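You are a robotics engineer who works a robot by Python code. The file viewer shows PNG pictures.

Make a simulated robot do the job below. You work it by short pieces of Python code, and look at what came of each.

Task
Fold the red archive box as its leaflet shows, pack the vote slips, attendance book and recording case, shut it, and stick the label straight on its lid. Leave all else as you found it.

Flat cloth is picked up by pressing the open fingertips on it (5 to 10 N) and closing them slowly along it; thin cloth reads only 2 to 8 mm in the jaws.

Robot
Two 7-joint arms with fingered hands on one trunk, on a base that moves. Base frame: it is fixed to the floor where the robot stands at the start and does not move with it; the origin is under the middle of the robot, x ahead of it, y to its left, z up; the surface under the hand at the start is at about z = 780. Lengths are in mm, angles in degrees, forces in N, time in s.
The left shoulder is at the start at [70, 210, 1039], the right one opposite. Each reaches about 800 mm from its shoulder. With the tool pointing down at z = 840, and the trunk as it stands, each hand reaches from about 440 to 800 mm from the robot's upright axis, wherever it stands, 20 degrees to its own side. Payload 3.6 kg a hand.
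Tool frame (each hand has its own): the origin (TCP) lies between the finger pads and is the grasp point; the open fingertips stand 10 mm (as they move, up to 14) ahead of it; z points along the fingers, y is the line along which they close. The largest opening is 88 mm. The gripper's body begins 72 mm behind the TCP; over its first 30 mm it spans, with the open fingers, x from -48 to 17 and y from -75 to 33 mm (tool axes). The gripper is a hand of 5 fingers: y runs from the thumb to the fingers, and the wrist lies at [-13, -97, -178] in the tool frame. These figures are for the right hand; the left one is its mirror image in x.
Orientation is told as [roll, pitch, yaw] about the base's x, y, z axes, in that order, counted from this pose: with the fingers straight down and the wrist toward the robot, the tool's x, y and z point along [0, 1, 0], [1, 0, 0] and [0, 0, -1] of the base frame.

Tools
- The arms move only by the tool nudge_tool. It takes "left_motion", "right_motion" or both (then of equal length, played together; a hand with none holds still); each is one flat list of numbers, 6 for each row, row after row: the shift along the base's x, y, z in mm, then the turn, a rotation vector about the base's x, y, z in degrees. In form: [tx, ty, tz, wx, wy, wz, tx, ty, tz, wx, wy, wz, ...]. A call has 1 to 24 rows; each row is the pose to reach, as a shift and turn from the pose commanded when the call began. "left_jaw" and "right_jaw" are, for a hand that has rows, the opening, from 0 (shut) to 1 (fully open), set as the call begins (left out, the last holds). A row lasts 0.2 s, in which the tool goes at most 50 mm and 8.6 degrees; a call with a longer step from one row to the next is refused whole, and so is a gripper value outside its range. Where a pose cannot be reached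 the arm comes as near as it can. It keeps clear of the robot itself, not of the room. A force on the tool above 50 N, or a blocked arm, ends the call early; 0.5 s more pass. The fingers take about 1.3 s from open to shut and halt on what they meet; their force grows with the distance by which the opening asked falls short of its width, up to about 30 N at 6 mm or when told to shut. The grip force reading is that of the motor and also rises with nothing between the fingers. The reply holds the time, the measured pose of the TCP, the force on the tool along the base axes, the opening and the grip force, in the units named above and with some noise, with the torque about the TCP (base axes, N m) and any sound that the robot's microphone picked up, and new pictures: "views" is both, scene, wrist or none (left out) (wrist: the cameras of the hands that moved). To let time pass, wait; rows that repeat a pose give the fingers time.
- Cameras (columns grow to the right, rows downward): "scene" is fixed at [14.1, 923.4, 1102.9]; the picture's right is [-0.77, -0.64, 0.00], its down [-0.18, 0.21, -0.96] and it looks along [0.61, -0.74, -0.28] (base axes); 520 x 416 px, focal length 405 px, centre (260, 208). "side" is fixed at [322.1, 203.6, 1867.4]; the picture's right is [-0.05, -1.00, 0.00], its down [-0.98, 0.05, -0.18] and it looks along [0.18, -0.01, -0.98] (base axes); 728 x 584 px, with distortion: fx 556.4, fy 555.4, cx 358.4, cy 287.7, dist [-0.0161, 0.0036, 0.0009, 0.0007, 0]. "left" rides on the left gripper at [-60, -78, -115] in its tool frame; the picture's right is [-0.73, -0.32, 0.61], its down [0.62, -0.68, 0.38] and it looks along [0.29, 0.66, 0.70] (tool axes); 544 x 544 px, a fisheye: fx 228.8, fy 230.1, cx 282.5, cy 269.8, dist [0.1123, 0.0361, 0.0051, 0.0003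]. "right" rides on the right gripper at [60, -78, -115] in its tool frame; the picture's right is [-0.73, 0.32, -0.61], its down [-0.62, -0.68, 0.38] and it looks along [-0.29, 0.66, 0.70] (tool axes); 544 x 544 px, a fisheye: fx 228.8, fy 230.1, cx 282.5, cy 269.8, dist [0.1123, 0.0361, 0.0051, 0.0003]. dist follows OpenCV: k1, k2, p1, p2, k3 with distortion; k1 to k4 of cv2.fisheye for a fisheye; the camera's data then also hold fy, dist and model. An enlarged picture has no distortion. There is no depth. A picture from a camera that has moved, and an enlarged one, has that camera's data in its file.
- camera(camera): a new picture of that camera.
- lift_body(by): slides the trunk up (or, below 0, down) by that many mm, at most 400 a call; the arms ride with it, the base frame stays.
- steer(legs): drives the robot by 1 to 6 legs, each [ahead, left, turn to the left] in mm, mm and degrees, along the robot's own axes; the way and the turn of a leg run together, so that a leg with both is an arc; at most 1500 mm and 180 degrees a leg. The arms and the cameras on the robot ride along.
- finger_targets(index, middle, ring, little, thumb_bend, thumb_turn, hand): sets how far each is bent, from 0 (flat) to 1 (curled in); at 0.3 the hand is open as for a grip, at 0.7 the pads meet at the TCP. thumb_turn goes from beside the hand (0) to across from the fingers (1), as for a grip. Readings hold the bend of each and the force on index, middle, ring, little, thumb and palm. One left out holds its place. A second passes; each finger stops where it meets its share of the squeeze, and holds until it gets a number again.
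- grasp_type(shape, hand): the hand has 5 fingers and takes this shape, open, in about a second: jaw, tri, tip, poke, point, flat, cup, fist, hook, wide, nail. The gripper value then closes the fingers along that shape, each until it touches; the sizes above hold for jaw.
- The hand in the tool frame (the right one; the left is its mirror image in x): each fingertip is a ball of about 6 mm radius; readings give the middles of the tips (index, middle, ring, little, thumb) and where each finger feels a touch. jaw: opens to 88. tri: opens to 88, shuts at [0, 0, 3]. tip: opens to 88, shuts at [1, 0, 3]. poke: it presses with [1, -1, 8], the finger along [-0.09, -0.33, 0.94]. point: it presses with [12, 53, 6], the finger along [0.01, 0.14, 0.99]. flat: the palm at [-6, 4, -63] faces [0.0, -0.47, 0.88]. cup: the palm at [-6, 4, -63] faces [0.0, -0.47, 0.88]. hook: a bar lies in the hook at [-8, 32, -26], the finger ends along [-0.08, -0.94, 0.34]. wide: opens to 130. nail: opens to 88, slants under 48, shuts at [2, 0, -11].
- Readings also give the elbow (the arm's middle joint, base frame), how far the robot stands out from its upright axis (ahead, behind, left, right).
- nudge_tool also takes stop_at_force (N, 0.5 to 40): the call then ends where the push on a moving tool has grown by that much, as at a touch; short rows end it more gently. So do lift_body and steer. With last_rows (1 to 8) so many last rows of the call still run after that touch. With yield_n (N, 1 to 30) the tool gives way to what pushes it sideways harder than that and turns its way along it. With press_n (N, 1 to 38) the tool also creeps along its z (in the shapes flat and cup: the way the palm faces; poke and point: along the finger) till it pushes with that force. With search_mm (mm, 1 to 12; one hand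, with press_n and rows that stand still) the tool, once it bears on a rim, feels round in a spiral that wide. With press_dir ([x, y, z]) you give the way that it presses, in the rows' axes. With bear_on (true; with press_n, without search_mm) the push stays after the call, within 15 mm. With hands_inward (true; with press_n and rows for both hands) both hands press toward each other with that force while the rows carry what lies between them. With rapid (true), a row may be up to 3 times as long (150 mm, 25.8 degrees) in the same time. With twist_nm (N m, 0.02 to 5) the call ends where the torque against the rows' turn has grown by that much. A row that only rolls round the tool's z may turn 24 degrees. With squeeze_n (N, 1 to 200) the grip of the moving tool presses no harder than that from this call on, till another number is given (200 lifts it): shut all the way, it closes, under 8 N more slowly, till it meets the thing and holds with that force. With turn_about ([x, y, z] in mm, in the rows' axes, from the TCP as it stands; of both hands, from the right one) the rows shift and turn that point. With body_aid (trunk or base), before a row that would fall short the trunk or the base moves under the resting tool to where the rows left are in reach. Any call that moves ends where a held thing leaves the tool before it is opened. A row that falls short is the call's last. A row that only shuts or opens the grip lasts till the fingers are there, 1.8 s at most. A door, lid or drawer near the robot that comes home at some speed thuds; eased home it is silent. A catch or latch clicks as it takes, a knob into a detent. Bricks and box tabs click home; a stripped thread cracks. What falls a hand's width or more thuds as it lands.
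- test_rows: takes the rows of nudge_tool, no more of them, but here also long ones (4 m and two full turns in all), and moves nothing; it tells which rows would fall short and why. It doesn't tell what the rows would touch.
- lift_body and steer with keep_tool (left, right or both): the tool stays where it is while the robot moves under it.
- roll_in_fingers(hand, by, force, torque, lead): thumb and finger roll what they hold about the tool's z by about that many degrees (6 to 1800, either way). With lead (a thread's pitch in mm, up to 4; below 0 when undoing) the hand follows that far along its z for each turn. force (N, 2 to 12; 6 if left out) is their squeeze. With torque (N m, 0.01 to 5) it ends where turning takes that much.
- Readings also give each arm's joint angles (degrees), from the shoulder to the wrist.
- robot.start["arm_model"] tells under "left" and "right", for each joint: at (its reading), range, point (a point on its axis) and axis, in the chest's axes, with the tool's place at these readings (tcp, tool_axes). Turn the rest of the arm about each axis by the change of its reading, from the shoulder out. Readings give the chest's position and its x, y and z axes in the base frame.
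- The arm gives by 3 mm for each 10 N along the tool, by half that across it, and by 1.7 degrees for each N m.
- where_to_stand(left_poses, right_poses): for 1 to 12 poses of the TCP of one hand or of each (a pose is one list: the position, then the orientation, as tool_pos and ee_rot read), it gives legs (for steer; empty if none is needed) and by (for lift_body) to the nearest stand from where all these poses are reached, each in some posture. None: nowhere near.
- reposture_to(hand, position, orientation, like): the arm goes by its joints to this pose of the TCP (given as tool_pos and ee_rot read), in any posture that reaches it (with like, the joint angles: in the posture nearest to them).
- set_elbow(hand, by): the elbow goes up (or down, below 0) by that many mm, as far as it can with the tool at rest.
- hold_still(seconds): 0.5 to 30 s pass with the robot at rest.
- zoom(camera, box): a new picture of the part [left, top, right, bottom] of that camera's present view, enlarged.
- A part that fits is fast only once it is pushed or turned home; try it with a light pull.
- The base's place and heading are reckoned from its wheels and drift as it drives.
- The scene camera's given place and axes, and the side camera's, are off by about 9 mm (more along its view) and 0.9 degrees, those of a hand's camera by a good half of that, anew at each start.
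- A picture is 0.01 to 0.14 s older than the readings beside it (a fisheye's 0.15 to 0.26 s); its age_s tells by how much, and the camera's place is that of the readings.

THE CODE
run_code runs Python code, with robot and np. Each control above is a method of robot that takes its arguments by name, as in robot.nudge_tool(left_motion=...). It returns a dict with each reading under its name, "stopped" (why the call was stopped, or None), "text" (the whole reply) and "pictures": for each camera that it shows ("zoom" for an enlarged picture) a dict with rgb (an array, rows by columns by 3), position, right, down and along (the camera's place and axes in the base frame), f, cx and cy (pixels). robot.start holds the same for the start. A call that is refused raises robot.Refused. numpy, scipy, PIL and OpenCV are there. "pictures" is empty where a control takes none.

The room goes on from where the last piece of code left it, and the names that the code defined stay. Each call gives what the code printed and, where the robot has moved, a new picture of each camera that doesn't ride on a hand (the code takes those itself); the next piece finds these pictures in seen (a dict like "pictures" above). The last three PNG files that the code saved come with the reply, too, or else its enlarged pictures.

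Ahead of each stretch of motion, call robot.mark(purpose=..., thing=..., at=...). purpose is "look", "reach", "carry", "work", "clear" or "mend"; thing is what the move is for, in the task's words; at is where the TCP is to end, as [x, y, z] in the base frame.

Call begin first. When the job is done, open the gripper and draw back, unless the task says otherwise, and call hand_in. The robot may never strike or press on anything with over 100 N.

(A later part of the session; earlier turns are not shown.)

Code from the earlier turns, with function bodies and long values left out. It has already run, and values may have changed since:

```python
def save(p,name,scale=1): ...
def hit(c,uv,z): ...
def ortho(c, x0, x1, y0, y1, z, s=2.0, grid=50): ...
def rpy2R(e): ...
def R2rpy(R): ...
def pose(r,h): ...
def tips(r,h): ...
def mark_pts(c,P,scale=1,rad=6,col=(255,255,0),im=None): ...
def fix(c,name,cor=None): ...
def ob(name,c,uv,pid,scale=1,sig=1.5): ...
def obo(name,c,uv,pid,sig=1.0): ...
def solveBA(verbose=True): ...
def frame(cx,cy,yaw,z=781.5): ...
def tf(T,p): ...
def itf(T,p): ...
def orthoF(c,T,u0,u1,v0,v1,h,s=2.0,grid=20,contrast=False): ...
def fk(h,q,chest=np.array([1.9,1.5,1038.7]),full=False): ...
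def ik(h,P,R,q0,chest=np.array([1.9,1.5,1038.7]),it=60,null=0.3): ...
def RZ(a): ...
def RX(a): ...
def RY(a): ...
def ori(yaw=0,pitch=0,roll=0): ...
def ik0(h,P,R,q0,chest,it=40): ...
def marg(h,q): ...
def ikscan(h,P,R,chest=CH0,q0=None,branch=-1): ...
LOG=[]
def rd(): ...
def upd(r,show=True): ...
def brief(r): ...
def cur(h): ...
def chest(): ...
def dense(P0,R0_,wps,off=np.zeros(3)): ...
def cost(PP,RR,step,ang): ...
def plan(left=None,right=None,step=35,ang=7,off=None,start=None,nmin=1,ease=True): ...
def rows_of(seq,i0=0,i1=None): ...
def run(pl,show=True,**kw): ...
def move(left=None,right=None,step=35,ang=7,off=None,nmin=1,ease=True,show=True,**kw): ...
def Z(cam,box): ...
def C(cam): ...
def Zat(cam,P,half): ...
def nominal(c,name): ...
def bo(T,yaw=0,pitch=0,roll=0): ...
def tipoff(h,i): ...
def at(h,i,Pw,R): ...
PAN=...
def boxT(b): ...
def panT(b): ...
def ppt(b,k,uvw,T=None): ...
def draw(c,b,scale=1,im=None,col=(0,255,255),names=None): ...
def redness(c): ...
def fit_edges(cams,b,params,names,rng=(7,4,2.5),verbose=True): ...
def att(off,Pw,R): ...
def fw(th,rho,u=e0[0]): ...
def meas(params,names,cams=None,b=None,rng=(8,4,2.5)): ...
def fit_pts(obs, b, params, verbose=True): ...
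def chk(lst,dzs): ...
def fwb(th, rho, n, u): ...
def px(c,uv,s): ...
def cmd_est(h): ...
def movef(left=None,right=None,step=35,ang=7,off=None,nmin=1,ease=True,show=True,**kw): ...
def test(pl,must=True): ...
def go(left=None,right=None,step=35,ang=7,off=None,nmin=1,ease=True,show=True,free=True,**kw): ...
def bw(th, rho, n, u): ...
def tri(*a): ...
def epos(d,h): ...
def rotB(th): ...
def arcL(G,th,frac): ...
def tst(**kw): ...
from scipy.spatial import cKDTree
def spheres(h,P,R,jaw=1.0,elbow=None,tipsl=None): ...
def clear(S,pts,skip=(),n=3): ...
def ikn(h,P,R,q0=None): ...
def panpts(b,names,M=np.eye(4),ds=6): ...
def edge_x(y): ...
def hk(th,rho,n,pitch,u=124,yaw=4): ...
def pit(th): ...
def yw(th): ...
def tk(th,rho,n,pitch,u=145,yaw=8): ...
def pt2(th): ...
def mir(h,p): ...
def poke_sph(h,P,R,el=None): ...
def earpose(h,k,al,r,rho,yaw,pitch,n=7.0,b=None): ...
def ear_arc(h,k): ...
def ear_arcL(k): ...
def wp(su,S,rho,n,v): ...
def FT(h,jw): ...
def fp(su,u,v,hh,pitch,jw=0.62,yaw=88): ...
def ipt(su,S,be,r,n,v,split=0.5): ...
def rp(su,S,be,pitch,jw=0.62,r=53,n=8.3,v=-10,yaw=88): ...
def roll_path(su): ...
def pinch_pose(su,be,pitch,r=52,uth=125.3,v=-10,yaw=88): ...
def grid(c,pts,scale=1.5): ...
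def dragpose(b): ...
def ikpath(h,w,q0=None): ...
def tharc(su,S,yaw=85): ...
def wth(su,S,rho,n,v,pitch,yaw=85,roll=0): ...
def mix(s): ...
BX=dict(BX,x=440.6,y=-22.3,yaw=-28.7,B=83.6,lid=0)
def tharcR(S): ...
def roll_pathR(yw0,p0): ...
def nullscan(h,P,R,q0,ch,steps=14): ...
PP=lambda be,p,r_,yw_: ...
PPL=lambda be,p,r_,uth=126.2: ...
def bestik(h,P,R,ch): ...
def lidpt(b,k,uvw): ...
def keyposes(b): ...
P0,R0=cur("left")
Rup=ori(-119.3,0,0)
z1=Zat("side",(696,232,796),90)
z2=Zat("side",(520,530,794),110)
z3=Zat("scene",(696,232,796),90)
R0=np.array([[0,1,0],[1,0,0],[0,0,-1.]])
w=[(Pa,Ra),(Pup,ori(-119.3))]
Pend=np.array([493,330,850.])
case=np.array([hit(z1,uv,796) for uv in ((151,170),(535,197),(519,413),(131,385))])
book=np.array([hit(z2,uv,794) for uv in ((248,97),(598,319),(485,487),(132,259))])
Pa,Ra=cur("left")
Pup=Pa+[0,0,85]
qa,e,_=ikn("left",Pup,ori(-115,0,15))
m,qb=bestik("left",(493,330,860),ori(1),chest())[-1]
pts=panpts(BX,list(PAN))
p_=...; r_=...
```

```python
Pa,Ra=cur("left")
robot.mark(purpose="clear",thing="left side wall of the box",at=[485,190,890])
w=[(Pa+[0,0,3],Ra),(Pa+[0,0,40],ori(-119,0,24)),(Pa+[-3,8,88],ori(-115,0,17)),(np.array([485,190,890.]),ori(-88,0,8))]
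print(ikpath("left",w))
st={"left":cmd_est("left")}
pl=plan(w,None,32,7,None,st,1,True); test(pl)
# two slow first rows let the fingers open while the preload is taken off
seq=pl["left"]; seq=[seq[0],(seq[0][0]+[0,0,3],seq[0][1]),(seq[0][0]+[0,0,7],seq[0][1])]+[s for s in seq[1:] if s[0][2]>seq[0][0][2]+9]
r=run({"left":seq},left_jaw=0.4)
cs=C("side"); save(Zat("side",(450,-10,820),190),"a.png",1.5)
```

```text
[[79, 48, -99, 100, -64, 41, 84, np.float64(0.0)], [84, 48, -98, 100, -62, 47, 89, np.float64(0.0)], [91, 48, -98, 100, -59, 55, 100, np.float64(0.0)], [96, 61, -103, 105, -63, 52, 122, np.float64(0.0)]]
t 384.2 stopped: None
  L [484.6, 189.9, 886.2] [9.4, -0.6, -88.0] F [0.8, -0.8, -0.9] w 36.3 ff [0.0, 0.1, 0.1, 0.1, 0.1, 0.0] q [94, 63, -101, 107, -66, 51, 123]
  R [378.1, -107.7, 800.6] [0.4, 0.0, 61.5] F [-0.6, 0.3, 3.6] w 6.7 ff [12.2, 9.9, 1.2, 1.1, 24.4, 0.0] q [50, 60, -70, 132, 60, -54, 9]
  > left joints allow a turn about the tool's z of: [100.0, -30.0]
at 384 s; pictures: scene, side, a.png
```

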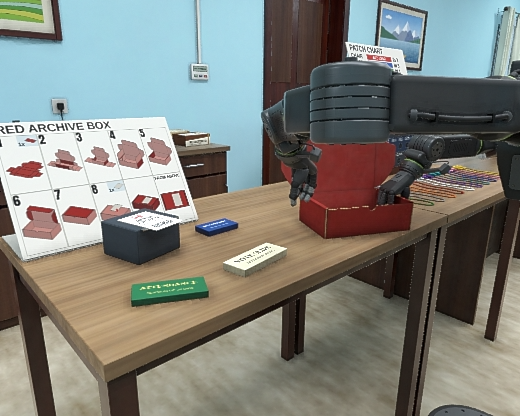

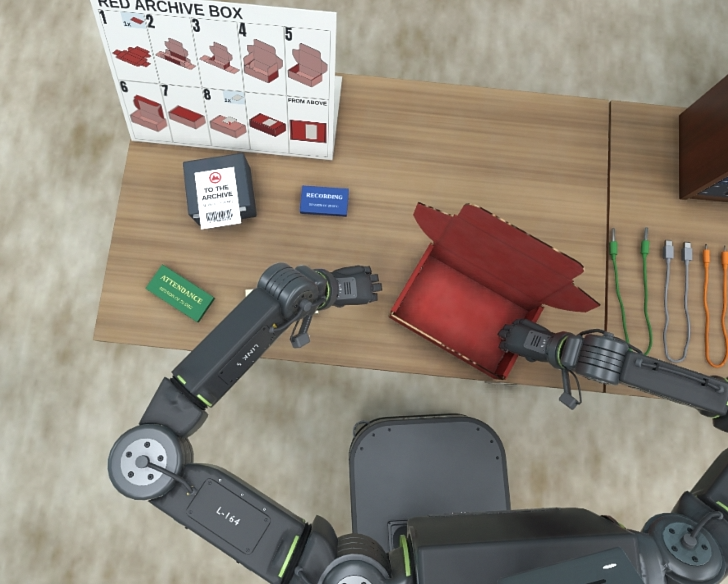

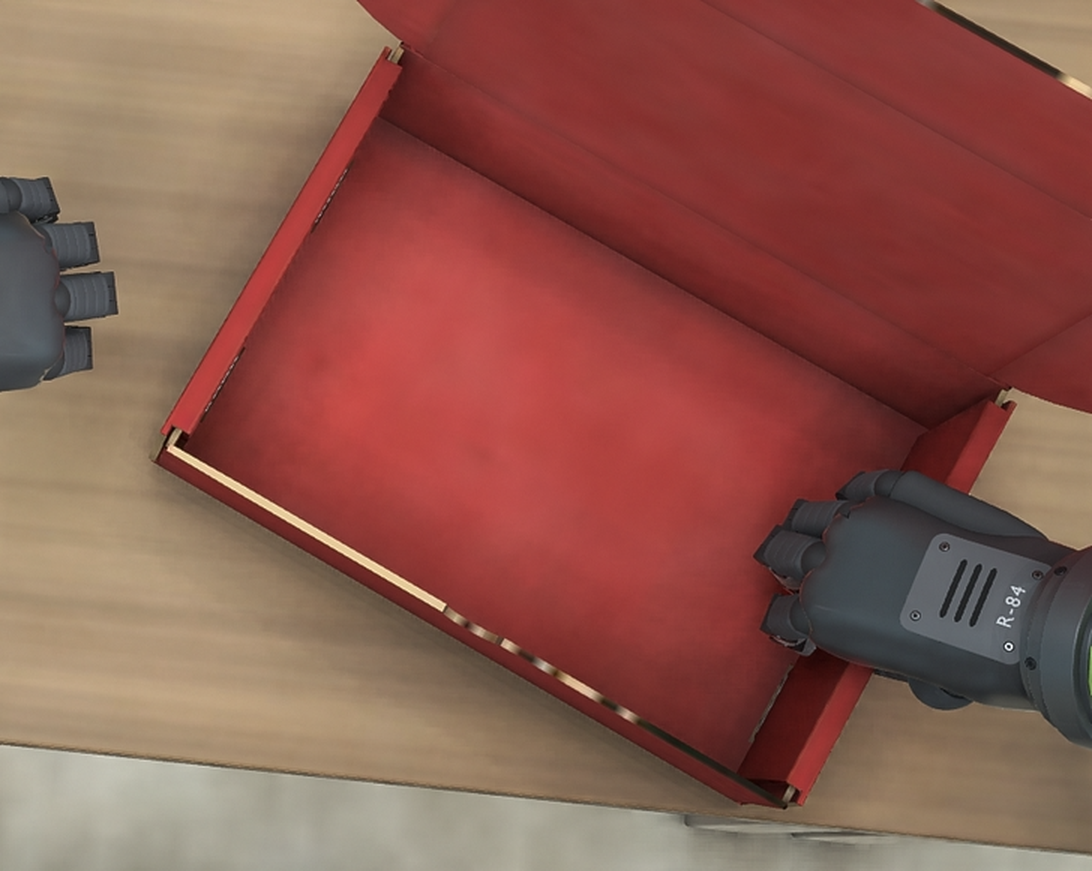

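```python
zs=Zat("side",(470,-20,850),260); zc=Zat("scene",(470,-20,850),230)
b=fit_edges([zs,zc],BX,["x","y","yaw","B","F","lid","dL","dR","tuck"],["F","lid","tuck","dL","dR","SL"],rng=(7,4,2.5))
draw(zs,b,1.6,names=["F","B","lid","tuck","dL","dR","SL","SR"]).save("a.png"); draw(zc,b,2,names=["F","B","lid","tuck","dL","dR","SL","SR"]).save("b.png")
qa=np.array(rd()["left_joint angles"])
m,qb=bestik("left",(493,330,850),ori(1),chest())[-1]; print(m,np.round(qb))
pts=panpts(b,list(PAN))
for s in np.linspace(0,1,11):
    q=qa+(qb-qa)*s; p_,r_,jp,_=fk("left",q,chest(),True)
    S=spheres("left",p_,r_,0.8,jp[3])
    print(round(s,1),np.round(p_),np.round(r_[:,2],2),"minz",round(min(x[1][2]-x[2] for x in S)),clear(S,pts))
```

```text
fit n=471 med=0.50 {'x': 452.0, 'y': -17.4, 'yaw': -33.8, 'B': 84.9, 'F': 86.1, 'lid': 0.4, 'dL': 0.7, 'dR': 0.9, 'tuck': 0.3}
26.036494214820948 [ 103.   77. -117.  118.   54.  -51.   56.]
0.0 [483. 189. 888.] [ 0.2 -0.  -1. ] minz 879 [('tip0', 40), ('tip1', 47), ('f0', 48)]
0.1 [488. 161. 911.] [ 0.2 -0.2 -1. ] minz 893 [('tip0', 57), ('tip1', 61), ('f0', 68)]
0.2 [502. 145. 936.] [ 0.3 -0.4 -0.9] minz 911 [('tip0', 88), ('thtip', 89), ('tip3', 91)]
0.3 [521. 144. 959.] [ 0.4 -0.4 -0.8] minz 928 [('tip2', 79), ('tip1', 84), ('tip3', 85)]
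0.4 [544. 156. 974.] [ 0.5 -0.5 -0.8] minz 940 [('tip1', 78), ('tip2', 81), ('tip0', 81)]
0.5 [564. 180. 978.] [ 0.5 -0.4 -0.8] minz 942 [('tip0', 88), ('tip1', 93), ('f0', 99)]
0.6 [577. 212. 968.] [ 0.6 -0.3 -0.8] minz 934 [('tip0', 114), ('f0', 121), ('tip1', 124)]
0.7 [579. 248. 947.] [ 0.5 -0.2 -0.8] minz 915 [('tip0', 151), ('f0', 154), ('tip1', 163)]
0.8 [566. 282. 916.] [ 0.4 -0.1 -0.9] minz 890 [('cam', 173), ('thtip', 180), ('th', 181)]
0.9 [537. 310. 882.] [ 0.2 -0.1 -1. ] minz 864 [('cam', 172), ('thtip', 188), ('th', 189)]
1.0 [493. 330. 850.] [ 0. -0. -1.] minz 840 [('cam', 174), ('th', 198), ('thtip', 199)]
at 384 s; pictures: a.png, b.png
```

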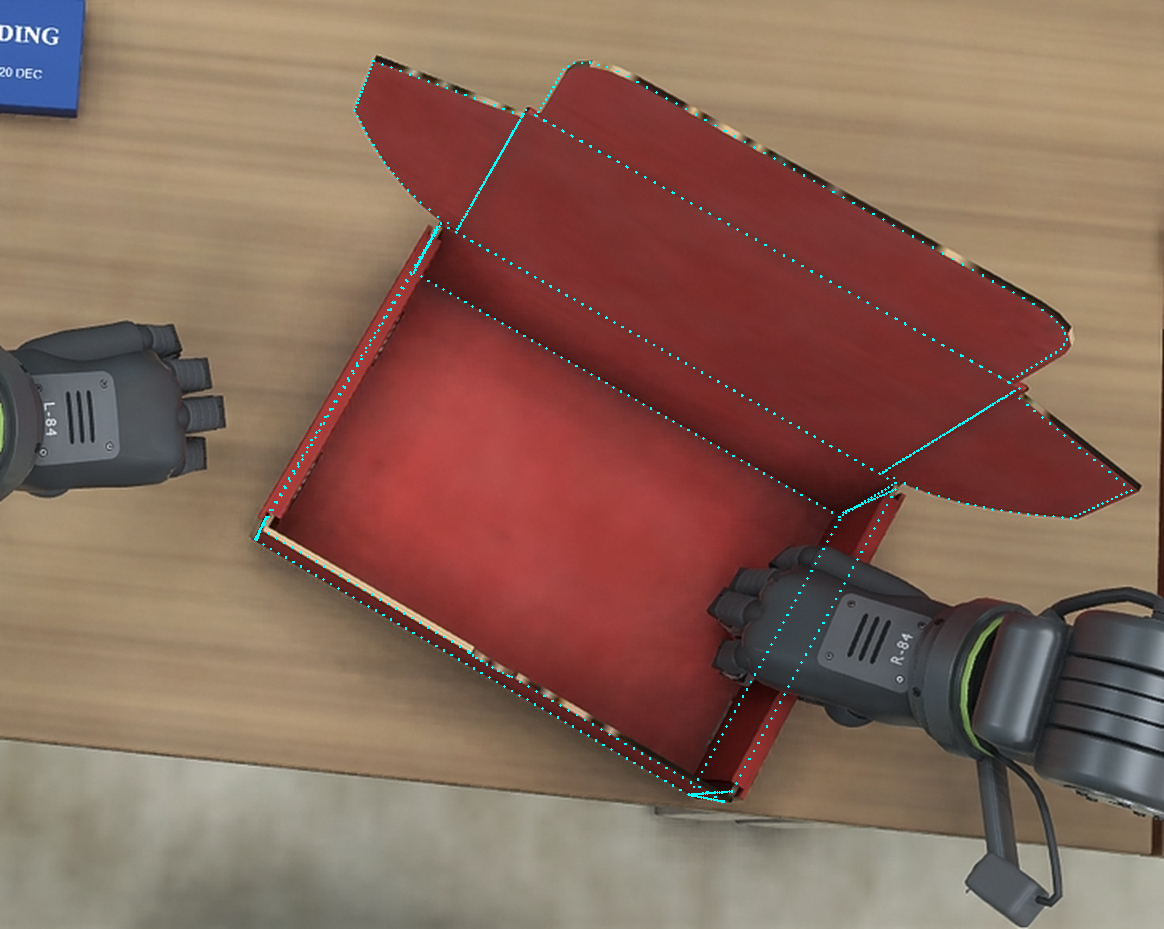

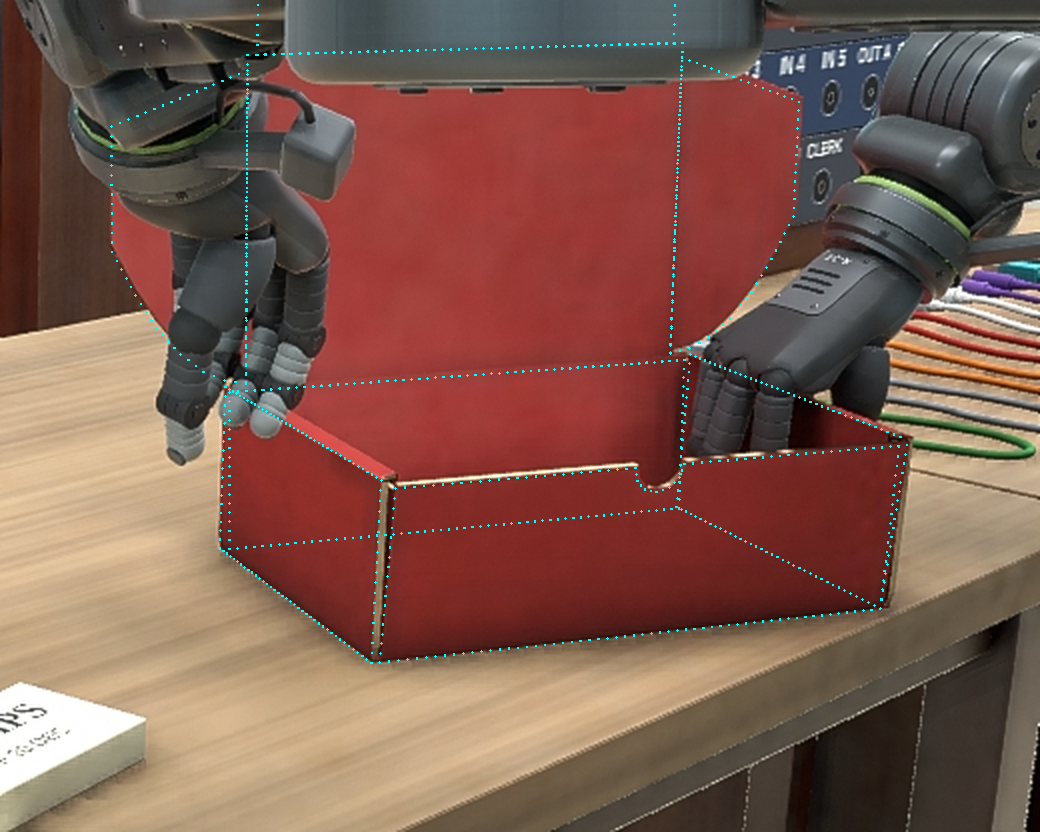

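```python
BX=b; TB=boxT(BX)
Pr,Rr=cur("right"); gl=itf(TB,Pr); print("grip in box",np.round(gl,1))
ch=chest()
for x,y,yw in ((505,0,0),(510,-20,0),(520,-20,0),(510,-30,3),(520,-35,5),(500,-20,0)):
    bb=dict(BX,x=x,y=y,yaw=yw); T=boxT(bb); out=[]
    for h,nm,(P,R) in keyposes(bb)+[("right","grip",(tf(T,gl),bo(T,97,0,0)))]:
        m=bestik(h,P,R,ch)[-1][0]; out.append("%s%s:%d"%(h[0],nm,m))
    pts=panpts(bb,list(PAN))
    Pc=np.array([696,239,791.]); Rc=ori(-7); m,q=bestik("left",Pc,Rc,ch)[-1]; el=fk("left",q,ch,True)[2][3]
    print((x,y,yw)," ".join(out),clear(spheres("left",Pc,Rc,0.85,el),pts,n=2))
```

```text
grip in box [116.2 -11.2  20.6]
(505, 0, 0) litem:19 lflap0:14 lflap125:43 rflap0:14 rflap125:42 lhold:36 rlid0:19 rlid90:38 ltuck:7 ltuck2:7 llabel:24 rgrip:31 [('cam', -5), ('cable', 26)]
(510, -20, 0) litem:20 lflap0:16 lflap125:43 rflap0:11 rflap125:43 lhold:36 rlid0:16 rlid90:36 ltuck:10 ltuck2:9 llabel:22 rgrip:29 [('cam', 14), ('cable', 46)]
(520, -20, 0) litem:19 lflap0:15 lflap125:46 rflap0:10 rflap125:41 lhold:37 rlid0:14 rlid90:35 ltuck:11 ltuck2:11 llabel:23 rgrip:28 [('cam', 15), ('cable', 47)]
(510, -30, 3) litem:19 lflap0:21 lflap125:39 rflap0:5 rflap125:37 lhold:39 rlid0:11 rlid90:31 ltuck:11 ltuck2:8 llabel:19 rgrip:26 [('cam', 21), ('cable', 51)]
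(520, -35, 5) litem:19 lflap0:23 lflap125:39 rflap0:-2 rflap125:33 lhold:39 rlid0:6 rlid90:28 ltuck:13 ltuck2:8 llabel:17 rgrip:22 [('cam', 23), ('cable', 53)]
(500, -20, 0) litem:18 lflap0:17 lflap125:41 rflap0:13 rflap125:42 lhold:36 rlid0:17 rlid90:36 ltuck:8 ltuck2:7 llabel:22 rgrip:30 [('cam', 16), ('cable', 46)]
at 384 s; pictures: none, as the robot has not moved
```

```python
print(rd()["left_fingertips"])
for L in LOG:
    if L.get("left_shape")=="jaw" and 45<L["left_gripper_width"]<80: print(L["left_gripper_width"],L["left_fingertips"]); 
slips=np.array([(519,400),(522,261),(465,399),(467,260)]).mean(0); print(slips)
robot.mark(purpose="reach",thing="vote slips",at=[493,330,794])
r=upd(robot.reposture_to(hand="left",position=[493,330,852],orientation=[0,0,1],like=[100,76,-115,117,54,-50,56]))
cl=C("left"); 
sl=np.array([(519,400,796),(522,261,796),(467,260,796),(465,399,796)],float)
grid(cl,[(p,(255,0,0)) for p in sl],1.8).save("a.png")
```

```text
[9.8, 50.2, 3.3], [23.4, 50.7, 0.5], [37.2, 48.3, -16.1], [0.2, -49.2, 1.3]]
78.1 [[-5.9, 48.8, 2.9], [9.8, 50.2, 3.3], [23.4, 50.7, 0.5], [37.2, 48.3, -16.1], [0.2, -49.2, 1.3]]
77.8 [[-5.9, 48.8, 2.9], [9.8, 50.2, 3.3], [23.4, 50.7, 0.5], [37.2, 48.3, -16.1], [0.2, -49.2, 1.3]]
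76.8 [[-5.9, 48.8, 2.9], [9.8, 50.2, 3.3], [23.4, 50.7, 0.5], [37.2, 48.3, -16.1], [0.1, -48.1, 0.1]]
76.9 [[-5.9, 48.8, 2.9], [9.8, 50.2, 3.3], [23.4, 50.7, 0.5], [37.2, 48.3, -16.1], [-1.2, -48.1, 0.7]]
76.4 [[-5.9, 48.8, 2.9], [9.8, 50.2, 3.3], [23.4, 50.7, 0.5], [37.2, 48.3, -16.1], [0.5, -49.1, -0.4]]
77.3 [[-5.9, 48.8, 2.9], [9.8, 50.2, 3.3], [23.4, 50.7, 0.5], [37.2, 48.3, -16.1], [0.5, -49.4, 0.7]]
76.2 [[-5.9, 48.8, 2.9], [9.8, 50.2, 3.3], [23.4, 50.7, 0.5], [37.2, 48.3, -16.1], [0.4, -48.7, 0.6]]
77.6 [[-5.9, 48.8, 2.9], [9.8, 50.2, 3.3], [23.4, 50.7, 0.5], [37.2, 48.3, -16.1], [-0.1, -49.2, 1.3]]
77.6 [[-5.9, 48.8, 2.9], [9.6, 50.5, 4.3], [23.4, 50.7, 0.5], [37.2, 48.3, -16.1], [-1.3, -48.4, 0.7]]
76.5 [[-5.9, 48.8, 2.9], [8.8, 50.0, 2.9], [23.4, 50.7, 0.5], [37.2, 48.3, -16.1], [-0.5, -49.0, 0.1]]
76.5 [[-5.9, 48.8, 2.9], [8.8, 50.0, 2.9], [23.4, 50.7, 0.5], [37.2, 48.3, -16.1], [-1.0, -48.2, 0.6]]
76.3 [[-5.9, 48.8, 2.9], [8.8, 50.0, 2.9], [23.4, 50.7, 0.5], [37.2, 48.3, -16.1], [-1.0, -48.2, 0.6]]
75.8 [[-5.9, 48.8, 2.9], [8.8, 50.0, 2.9], [23.4, 50.7, 0.5], [37.2, 48.3, -16.1], [-0.8, -48.7, -0.2]]
77.0 [[-5.9, 48.8, 2.9], [8.9, 49.1, 4.3], [23.4, 50.7, 0.5], [37.2, 48.3, -16.1], [-0.8, -48.7, -0.2]]
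77.4 [[-5.9, 48.8, 2.9], [9.0, 49.5, 3.7], [23.4, 50.7, 0.5], [37.2, 48.3, -16.1], [-0.7, -49.0, 1.2]]
76.6 [[-5.9, 48.8, 2.9], [8.9, 50.7, 2.7], [23.4, 50.7, 0.5], [37.2, 48.3, -16.1], [-0.5, -49.3, -0.7]]
76.6 [[-5.9, 48.8, 2.9], [8.9, 50.7, 2.7], [23.4, 50.7, 0.5], [37.2, 48.3, -16.1], [-0.5, -49.3, -0.7]]
76.7 [[-5.9, 48.8, 2.9], [8.9, 50.7, 2.7], [23.4, 50.7, 0.5], [37.2, 48.3, -16.1], [-0.5, -49.3, -0.7]]
76.6 [[-5.9, 48.8, 2.9], [8.9, 50.7, 2.7], [23.4, 50.7, 0.5], [37.2, 48.3, -16.1], [-2.1, -49.6, 1.2]]
67.4 [[-5.3, 38.9, 2.8], [9.2, 39.3, 3.7], [22.8, 39.6, -0.1], [34.6, 37.4, -10.8], [0.0, -40.2, 3.3]]
67.4 [[-5.3, 38.9, 2.8], [9.2, 39.3, 3.7], [22.8, 39.6, -0.1], [34.6, 37.4, -10.8], [0.0, -40.2, 3.3]]
71.7 [[-5.2, 39.8, 4.1], [9.3, 41.3, 3.1], [23.3, 40.7, -0.2], [35.8, 42.2, -12.9], [0.0, -41.8, 3.1]]
71.7 [[-5.2, 39.8, 4.1], [9.3, 41.3, 3.1], [23.3, 40.7, -0.2], [35.8, 42.2, -12.9], [0.0, -41.8, 3.1]]
67.1 [[-4.7, 40.4, 2.7], [8.6, 39.1, 1.2], [23.3, 40.7, -0.2], [35.8, 42.2, -12.9], [-0.3, -44.4, 2.9]]
65.8 [[-5.1, 36.6, 4.8], [8.3, 40.5, 3.1], [23.3, 40.7, -0.2], [35.8, 42.2, -12.9], [0.3, -35.7, 3.0]]
65.7 [[-5.7, 41.4, 3.2], [8.8, 40.2, 3.1], [23.3, 40.7, -0.2], [35.8, 42.2, -12.9], [0.6, -37.1, 3.8]]
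65.3 [[-5.7, 41.4, 3.2], [8.3, 39.0, 1.3], [23.3, 40.7, -0.2], [35.8, 42.2, -12.9], [-1.2, -38.1, 3.4]]
65.3 [[-5.7, 41.4, 3.2], [8.3, 39.0, 1.3], [23.3, 40.7, -0.2], [35.8, 42.2, -12.9], [-1.2, -38.1, 3.4]]
65.7 [[-5.7, 41.4, 3.2], [8.6, 40.7, 3.4], [23.3, 40.7, -0.2], [35.8, 42.2, -12.9], [0.3, -36.3, 2.4]]
65.6 [[-5.7, 41.4, 3.2], [8.6, 40.7, 3.4], [23.3, 40.7, -0.2], [35.8, 42.2, -12.9], [0.3, -36.3, 2.4]]
65.6 [[-5.7, 41.4, 3.2], [8.6, 40.7, 3.4], [23.3, 40.7, -0.2], [35.8, 42.2, -12.9], [0.2, -37.9, 3.0]]
65.6 [[-5.7, 41.4, 3.2], [8.4, 40.0, 2.0], [23.3, 40.7, -0.2], [35.8, 42.2, -12.9], [-0.3, -37.1, 2.8]]
65.6 [[-5.7, 41.4, 3.2], [8.4, 40.0, 2.0], [23.3, 40.7, -0.2], [35.8, 42.2, -12.9], [-0.3, -37.1, 2.8]]
65.6 [[-5.7, 41.4, 3.2], [8.4, 40.0, 2.0], [23.3, 40.7, -0.2], [35.8, 42.2, -12.9], [-0.3, -37.1, 2.8]]
65.7 [[-5.7, 41.4, 3.2], [9.0, 39.6, 2.1], [23.3, 40.7, -0.2], [35.8, 42.2, -12.9], [-0.6, -37.8, 2.8]]
65.7 [[-5.7, 41.4, 3.2], [9.0, 39.6, 2.1], [23.3, 40.7, -0.2], [35.8, 42.2, -12.9], [-0.6, -37.8, 2.8]]
65.7 [[-5.7, 41.4, 3.2], [9.0, 39.6, 2.1], [23.3, 40.7, -0.2], [35.8, 42.2, -12.9], [0.1, -38.8, 2.3]]
65.3 [[-5.7, 41.4, 3.2], [9.0, 39.6, 2.1], [23.3, 40.7, -0.2], [35.8, 42.2, -12.9], [0.1, -38.8, 2.3]]
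65.3 [[-5.7, 41.4, 3.2], [9.0, 39.6, 2.1], [23.3, 40.7, -0.2], [35.8, 42.2, -12.9], [0.1, -38.8, 2.3]]
65.3 [[-5.7, 41.4, 3.2], [9.0, 39.6, 2.1], [23.3, 40.7, -0.2], [35.8, 42.2, -12.9], [0.1, -38.8, 2.3]]
65.3 [[-5.7, 41.4, 3.2], [9.0, 39.6, 2.1], [23.3, 40.7, -0.2], [35.8, 42.2, -12.9], [0.1, -38.8, 2.3]]
65.4 [[-5.7, 41.4, 3.2], [9.0, 39.6, 2.1], [23.3, 40.7, -0.2], [35.8, 42.2, -12.9], [0.1, -38.8, 2.3]]
65.4 [[-5.7, 41.4, 3.2], [9.0, 39.6, 2.1], [23.3, 40.7, -0.2], [35.8, 42.2, -12.9], [0.1, -38.8, 2.3]]
65.4 [[-5.7, 41.4, 3.2], [9.0, 39.6, 2.1], [23.3, 40.7, -0.2], [35.8, 42.2, -12.9], [0.1, -38.8, 2.3]]
65.4 [[-5.7, 41.4, 3.2], [9.0, 39.6, 2.1], [23.3, 40.7, -0.2], [35.8, 42.2, -12.9], [0.1, -38.8, 2.3]]
66.0 [[-5.7, 41.4, 3.2], [9.0, 39.6, 2.1], [23.3, 40.7, -0.2], [35.8, 42.2, -12.9], [0.1, -38.8, 2.3]]
66.1 [[-5.7, 41.4, 3.2], [9.0, 39.6, 2.1], [23.3, 40.7, -0.2], [35.8, 42.2, -12.9], [0.1, -38.8, 2.3]]
66.1 [[-5.7, 41.4, 3.2], [9.0, 39.6, 2.1], [23.3, 40.7, -0.2], [35.8, 42.2, -12.9], [0.1, -38.8, 2.3]]
66.1 [[-5.7, 41.4, 3.2], [9.0, 39.6, 2.1], [23.3, 40.7, -0.2], [35.8, 42.2, -12.9], [0.1, -38.8, 2.3]]
66.1 [[-5.7, 41.4, 3.2], [9.0, 39.6, 2.1], [23.3, 40.7, -0.2], [35.8, 42.2, -12.9], [0.1, -38.8, 2.3]]
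66.1 [[-5.7, 41.4, 3.2], [9.0, 39.6, 2.1], [23.3, 40.7, -0.2], [35.8, 42.2, -12.9], [0.1, -38.8, 2.3]]
66.2 [[-5.7, 41.4, 3.2], [9.1, 40.2, 1.9], [23.3, 40.7, -0.2], [35.8, 42.2, -12.9], [0.1, -38.8, 2.3]]
66.0 [[-5.7, 41.4, 3.2], [9.1, 40.2, 1.9], [23.3, 40.7, -0.2], [35.8, 42.2, -12.9], [0.1, -38.8, 2.3]]
70.8 [[-5.7, 41.4, 3.2], [9.5, 40.9, 3.7], [23.3, 40.7, -0.2], [35.8, 42.2, -12.9], [0.0, -42.6, 3.4]]
77.0 [[-4.3, 48.3, 2.5], [9.1, 50.1, 2.5], [22.3, 50.9, -0.6], [36.0, 47.6, -15.8], [0.6, -46.5, 1.0]]
53.5 [[-4.8, 33.2, 2.5], [9.2, 33.7, 3.0], [22.8, 33.3, 0.0], [35.4, 31.9, -8.9], [0.0, -35.0, 2.3]]
54.3 [[-4.8, 33.2, 2.5], [9.2, 33.7, 3.0], [22.8, 33.3, 0.0], [35.2, 33.0, -10.2], [0.4, -34.8, 1.2]]
45.3 [[-5.6, 27.8, 2.9], [9.0, 29.9, 3.7], [23.3, 25.9, 0.2], [36.0, 27.8, -10.9], [0.4, -28.2, 3.1]]
61.1 [[-4.9, 37.1, 2.9], [8.8, 38.0, 2.9], [22.5, 36.9, 0.2], [35.8, 38.4, -11.1], [0.4, -36.9, 2.4]]
57.8 [[-4.8, 37.0, 2.5], [8.8, 32.4, 1.9], [22.5, 36.9, 0.2], [35.8, 38.4, -11.1], [0.9, -34.9, 2.4]]
56.9 [[-5.1, 35.1, 3.1], [9.6, 35.0, 3.1], [22.5, 36.9, 0.2], [35.8, 38.4, -11.1], [0.0, -34.9, 1.6]]
56.9 [[-5.1, 35.1, 3.1], [9.6, 35.0, 3.1], [22.5, 36.9, 0.2], [35.8, 38.4, -11.1], [0.0, -34.9, 1.6]]
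56.9 [[-5.1, 35.1, 3.1], [9.6, 35.0, 3.1], [22.5, 36.9, 0.2], [35.8, 38.4, -11.1], [0.0, -34.9, 1.6]]
57.0 [[-5.7, 35.6, 2.9], [9.6, 35.0, 3.1], [22.5, 36.9, 0.2], [35.8, 38.4, -11.1], [0.0, -34.9, 1.6]]
57.0 [[-5.7, 35.6, 2.9], [9.6, 35.0, 3.1], [22.5, 36.9, 0.2], [35.8, 38.4, -11.1], [0.0, -34.9, 1.6]]
57.0 [[-5.7, 35.6, 2.9], [9.6, 35.0, 3.1], [22.5, 36.9, 0.2], [35.8, 38.4, -11.1], [0.0, -34.9, 1.6]]
57.0 [[-5.7, 35.6, 2.9], [9.6, 35.0, 3.1], [22.5, 36.9, 0.2], [35.8, 38.4, -11.1], [0.0, -34.9, 1.6]]
56.7 [[-4.4, 34.7, 3.4], [8.8, 33.6, 2.6], [22.5, 36.9, 0.2], [35.8, 38.4, -11.1], [-0.1, -35.7, 1.6]]
56.8 [[-4.4, 34.7, 3.4], [8.6, 34.5, 2.7], [22.5, 36.9, 0.2], [35.8, 38.4, -11.1], [0.6, -36.0, 1.6]]
56.8 [[-5.0, 35.7, 3.3], [8.6, 34.5, 2.7], [22.5, 36.9, 0.2], [35.8, 38.4, -11.1], [0.6, -36.0, 1.6]]
52.7 [[-5.3, 32.8, 3.3], [9.0, 33.1, 2.9], [22.7, 34.2, 0.3], [36.3, 35.0, -10.2], [-0.3, -34.3, 1.8]]
70.7 [[-5.6, 40.0, 2.7], [8.9, 41.4, 2.6], [23.1, 42.5, 0.3], [35.0, 40.9, -12.5], [0.5, -42.3, 2.8]]
54.8 [[-4.5, 33.0, 1.5], [9.3, 33.4, 2.4], [23.0, 33.7, 0.4], [35.0, 35.3, -9.0], [0.1, -33.4, 3.1]]
45.4 [[-5.1, 29.0, 3.6], [9.4, 28.2, 3.0], [23.1, 28.3, 0.3], [35.6, 30.0, -10.1], [-0.8, -29.3, 1.9]]
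[493.2 330. ]
t 387.5 stopped: None
  L [492.7, 331.3, 851.8] [0.0, 0.0, 0.9] F [0.5, 0.0, 0.1] w 36.5 ff [0.0, 0.0, 0.1, 0.0, 0.0, 0.0] q [98, 78, -111, 119, 55, -53, 55]
  R [377.1, -108.0, 799.8] [0.4, 0.0, 61.5] F [0.6, -0.5, 3.1] w 6.8 ff [13.0, 9.2, 0.9, 0.7, 23.7, 0.0] q [50, 60, -70, 132, 60, -54, 9]
at 387 s; pictures: scene, side, a.png
```

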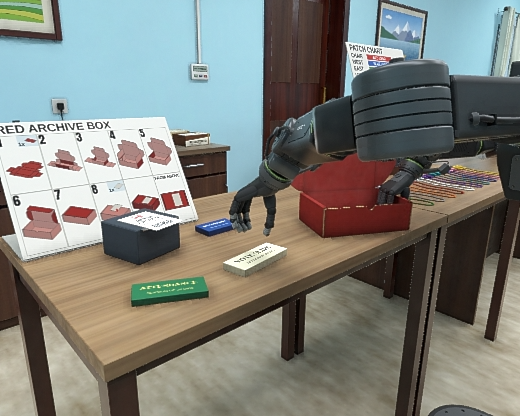

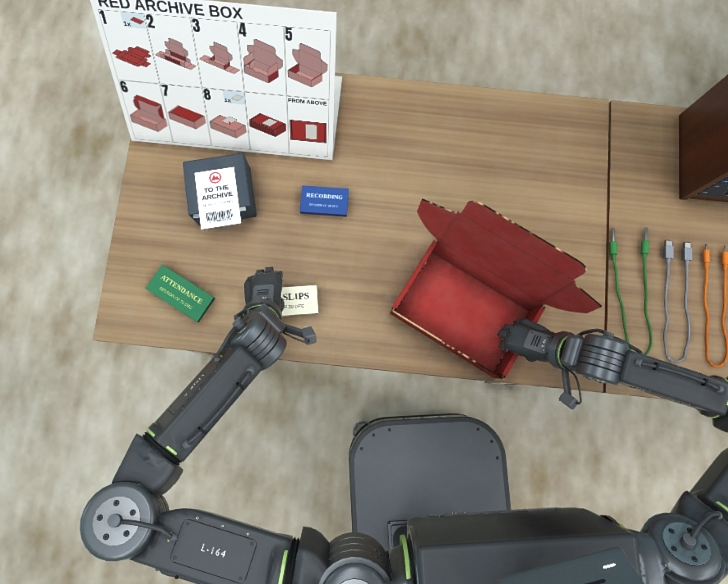

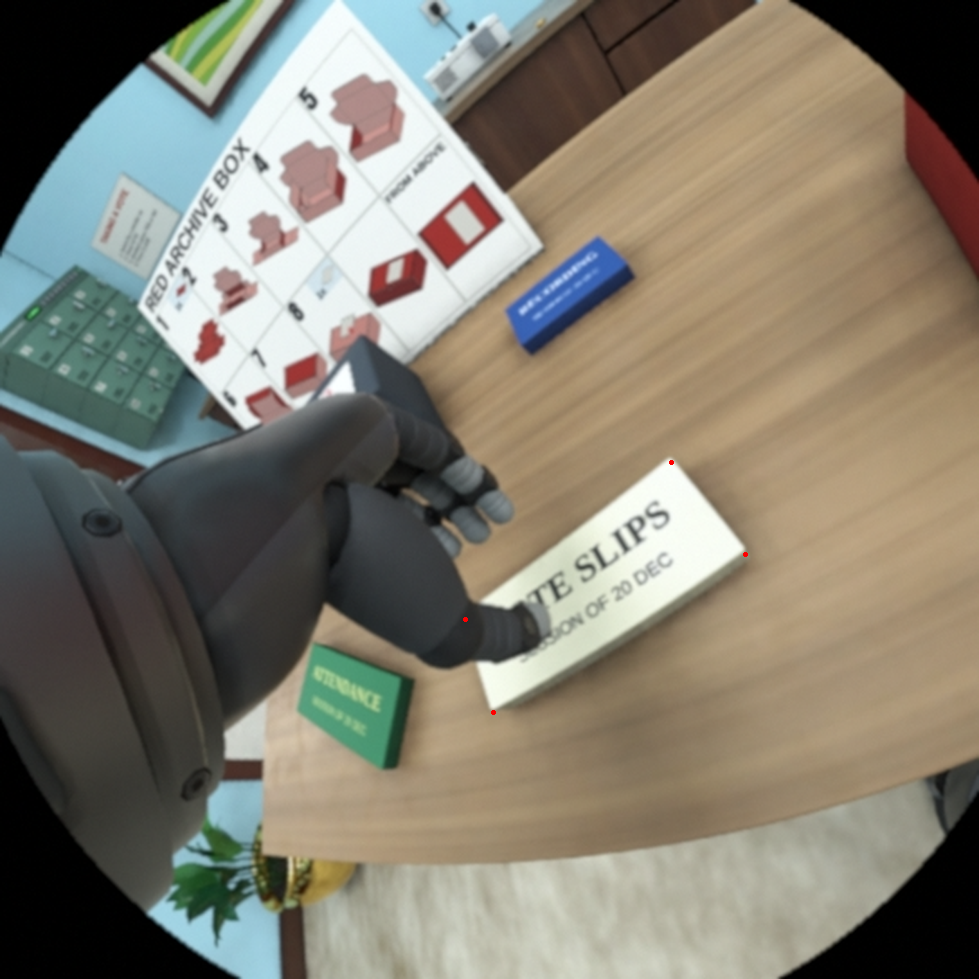

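```python
bt=dict(BX,x=512,y=-20,yaw=0); Tt=boxT(bt)
wr=[]
for s in np.linspace(0,1,5)[1:]:
    bb=dict(BX,x=BX["x"]+(512-BX["x"])*s,y=BX["y"]+(-20-BX["y"])*s,yaw=BX["yaw"]*(1-s)); T=boxT(bb)
    wr.append((tf(T,[gl[0],gl[1],20.5]),bo(T,95.3+1.7*s,0,0)))
robot.mark(purpose="reach",thing="vote slips (right hand squares the box)",at=[493,330,792])
r=go(left=[(np.array([493,330,792.]),ori(1))],right=wr,step=22,ang=5,left_jaw=0.85,squeeze_n=40)
zs=Zat("side",(520,-20,850),260); zc=Zat("scene",(520,-20,850),230)
b=fit_edges([zs,zc],bt,["x","y","yaw","B","F","lid","dL","dR","tuck"],["F","lid","tuck","dL","dR","SL"],rng=(14,7,4,2.5))
draw(zs,b,1.3,names=["F","B","lid","tuck","dL","dR","SL","SR"]).save("a.png"); save(C("left"),"b.png",1.5)
```

```text
t 389.8 stopped: None
  L [494.4, 329.3, 792.0] [0.0, 0.0, 0.9] F [0.3, 0.1, 1.1] w 72.5 ff [0.1, 0.1, 0.1, 0.0, 0.1, 0.0] q [90, 75, -113, 115, 44, -46, 63]
  R [500.5, -134.6, 800.3] [0.2, -0.2, 96.7] F [0.1, 0.1, 1.0] w 6.9 ff [14.8, 8.4, 1.3, 0.1, 24.6, 0.0] q [61, 44, -67, 89, 101, -71, -61]
  > left joints allow a turn about the tool's z of: [20.0, -110.0]
  > right joints allow a turn about the tool's z of: [210.0, -60.0]
fit n=480 med=0.50 {'x': 525.4, 'y': -20.0, 'yaw': -5.7, 'B': 85.4, 'F': 86.2, 'lid': -0.1, 'dL': -0.9, 'dR': 0.3, 'tuck': -0.4}
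at 390 s; pictures: scene, side, a.png, b.png
```

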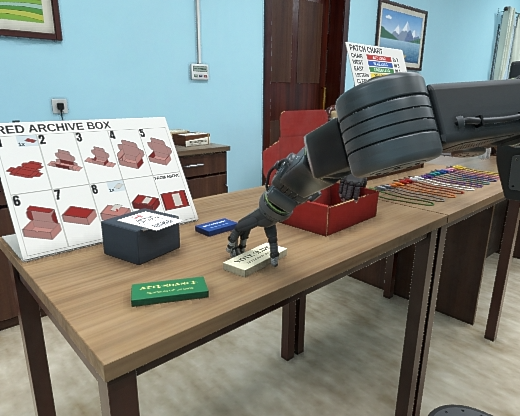

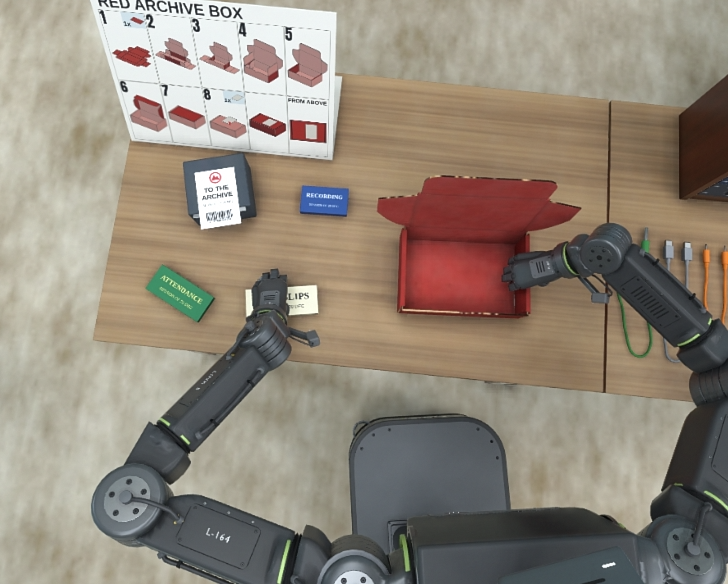

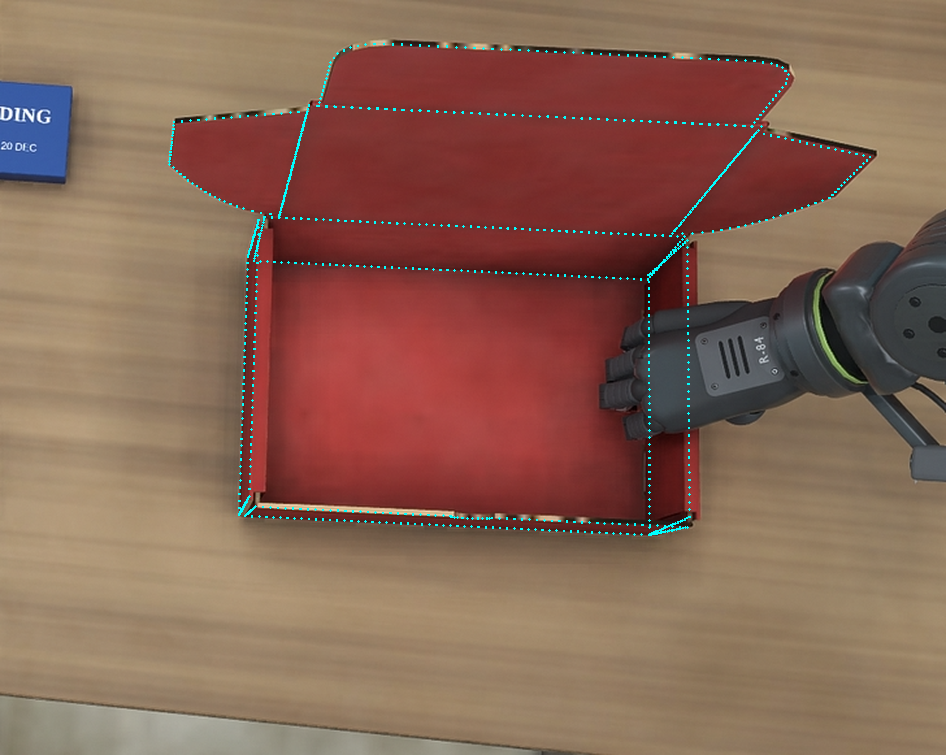

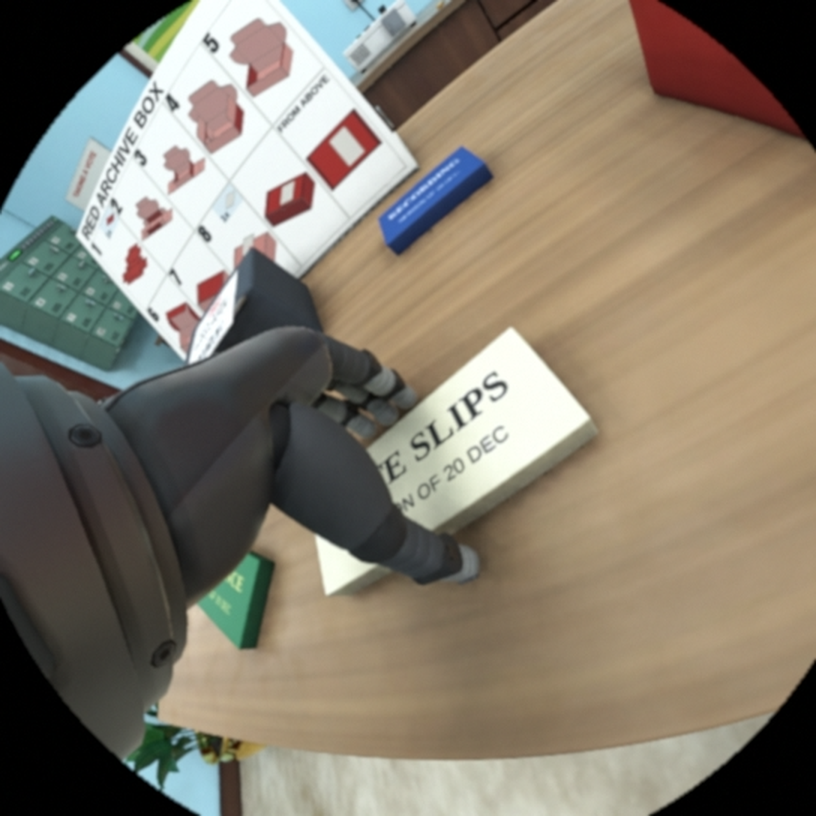

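```python
BX=b; TB=boxT(BX); ch=chest()
print([("%s%s"%(h[0],nm),round(bestik(h,P,R,ch)[-1][0])) for h,nm,(P,R) in keyposes(BX)])
r=upd(robot.nudge_tool(left_motion=[0]*6,left_jaw=0.0,squeeze_n=16))
print(r["left_fingertips"])
def carry_w(P1,yaw1,uvh,zc=905,ryaw=0):
    P2=tf(TB,uvh); y2=BX["yaw"]+ryaw; d=P2-P1; d[2]=0
    def at(s,z): 
        p=P1+d*s; p[2]=z; return (p,ori(yaw1+(y2-yaw1)*min(1,s*1.1)))
    return [at(0,P1[2]+14),at(0.10,P1[2]+(zc-P1[2])*0.62),at(0.3,zc-6),at(0.55,zc),at(0.85,zc),at(0.97,zc-14),at(1,zc-42),at(1,P2[2]+14)]
w=carry_w(cur("left")[0],1,[-12,-3,14.5],895)
print(ikpath("left",w)); print(tst(left=w))
pts=panpts(BX,list(PAN)); Pr,Rr=cur("right"); SR_=spheres("right",Pr,Rr,0.1,rd()["right_elbow"])
for P,R in w:
    q,e,el=ikn("left",P,R); S=spheres("left",P,R,0.62,el)
    item=np.array([P+R@np.array([x,y,11.]) for x in np.linspace(-70,70,15) for y in (-28,28)])
    dm=min(np.linalg.norm(a[1]-c[1])-a[2]-c[2] for a in S for c in SR_)
    print(np.round(P),clear(S,pts,n=2),"item",round(cKDTree(pts).query(item)[0].min()),"hands",round(dm),"item-right",clear(SR_,item,n=1))
```

```text
[('litem', 23), ('lflap0', 3), ('lflap125', 39), ('rflap0', 18), ('rflap125', 42), ('lhold', 32), ('rlid0', 22), ('rlid90', 39), ('ltuck', 13), ('ltuck2', 13), ('llabel', 26)]
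t 391.3 stopped: None
  L [494.4, 329.5, 791.9] [0.0, 0.0, 0.9] F [-0.1, 0.8, 0.5] w 50.2 ff [7.8, 3.5, 2.3, 0.1, 13.8, 0.0] q [90, 75, -113, 115, 44, -46, 63]
  R [500.6, -134.7, 800.3] [0.0, -0.1, 96.6] F [-0.2, 0.7, 3.0] w 6.7 ff [15.0, 8.4, 1.5, 0.1, 24.4, 0.1] q [61, 44, -68, 89, 101, -71, -61]
  > left joints allow a turn about the tool's z of: [20.0, -110.0]
[[-4.2, 30.8, 2.9], [9.1, 32.0, 2.2], [22.4, 31.2, -0.4], [35.1, 27.4, -10.4], [-1.1, -32.1, 2.5]]
[[91, 75, -113, 115, 47, -47, 61, np.float64(0.0)], [97, 73, -109, 120, 53, -55, 61, np.float64(0.0)], [99, 64, -106, 122, 55, -63, 68, np.float64(0.0)], [99, 49, -104, 120, 55, -69, 77, np.float64(0.0)], [97, 31, -102, 112, 55, -73, 84, np.float64(0.0)], [95, 23, -102, 107, 54, -73, 86, np.float64(0.0)], [92, 21, -104, 104, 51, -72, 88, np.float64(0.0)], [88, 20, -107, 102, 45, -69, 91, np.float64(0.0)]]
every row is in reach
[494. 330. 806.] [('cam', 166), ('stalk', 199)] item 155 hands 366 item-right [('f3', 360)]
[497. 296. 856.] [('cam', 168), ('f0', 172)] item 121 hands 351 item-right [('f3', 322)]
[503. 228. 889.] [('f0', 115), ('tip0', 121)] item 60 hands 308 item-right [('f3', 256)]
[510. 144. 895.] [('tip0', 48), ('thtip', 50)] item 27 hands 231 item-right [('f3', 172)]
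[519.  43. 895.] [('tip2', 40), ('thtip', 45)] item 27 hands 133 item-right [('f3', 75)]
[523.   2. 881.] [('thtip', 42), ('f1', 48)] item 24 hands 91 item-right [('f3', 34)]
[524.  -8. 853.] [('th', 33), ('thtip', 36)] item 30 hands 76 item-right [('f3', 19)]
[524.  -8. 808.] [('tip1', 18), ('tip0', 18)] item 16 hands 71 item-right [('tip3', 35)]
at 391 s; pictures: scene, side
```

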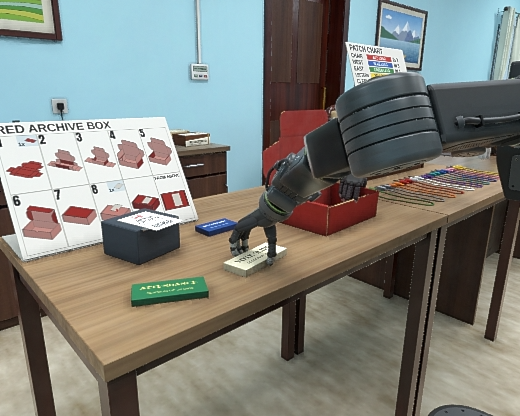

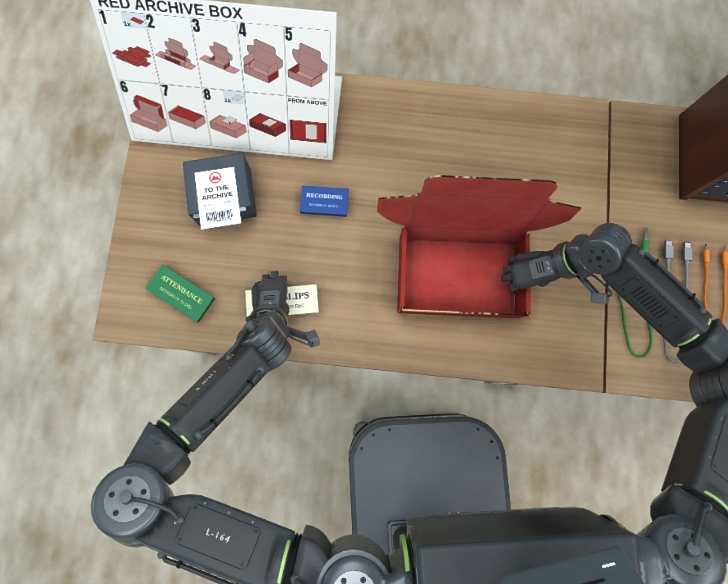

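```python
Pf=tf(TB,[-12,-3,15.3])
robot.mark(purpose="carry",thing="vote slips",at=list(np.round(Pf)))
w=carry_w(cur("left")[0],1,[-12,-3,15.3],895)+[(Pf,ori(BX["yaw"]))]
r=go(left=w,step=30,ang=6)
save(C("left"),"a.png",1.5); save(Zat("side",(520,-20,820),170),"b.png",1.2)
```

```text
t 393.7 stopped: stopped in row 10 (left hand): the held thing left the tool; the commanded pose is now the measured one
  L [507.0, 153.0, 896.0] [0.0, -0.1, -2.7] F [0.8, 0.3, 0.3] w 19.2 ff [0.0, 0.0, 0.1, 0.0, 0.1, 0.1] q [100, 51, -105, 122, 55, -69, 77]
  R [500.0, -134.5, 800.4] [-0.1, 0.0, 96.6] F [0.6, 0.2, 0.8] w 6.8 ff [14.9, 5.7, 3.0, 0.0, 24.3, 0.1] q [62, 44, -69, 89, 102, -70, -61]
  > left joints allow a turn about the tool's z of: [140.0, -100.0]
  > stopped in row 10 (left hand): the held thing left the tool; the commanded pose is now the measured one
at 394 s; pictures: scene, side, a.png, b.png
```

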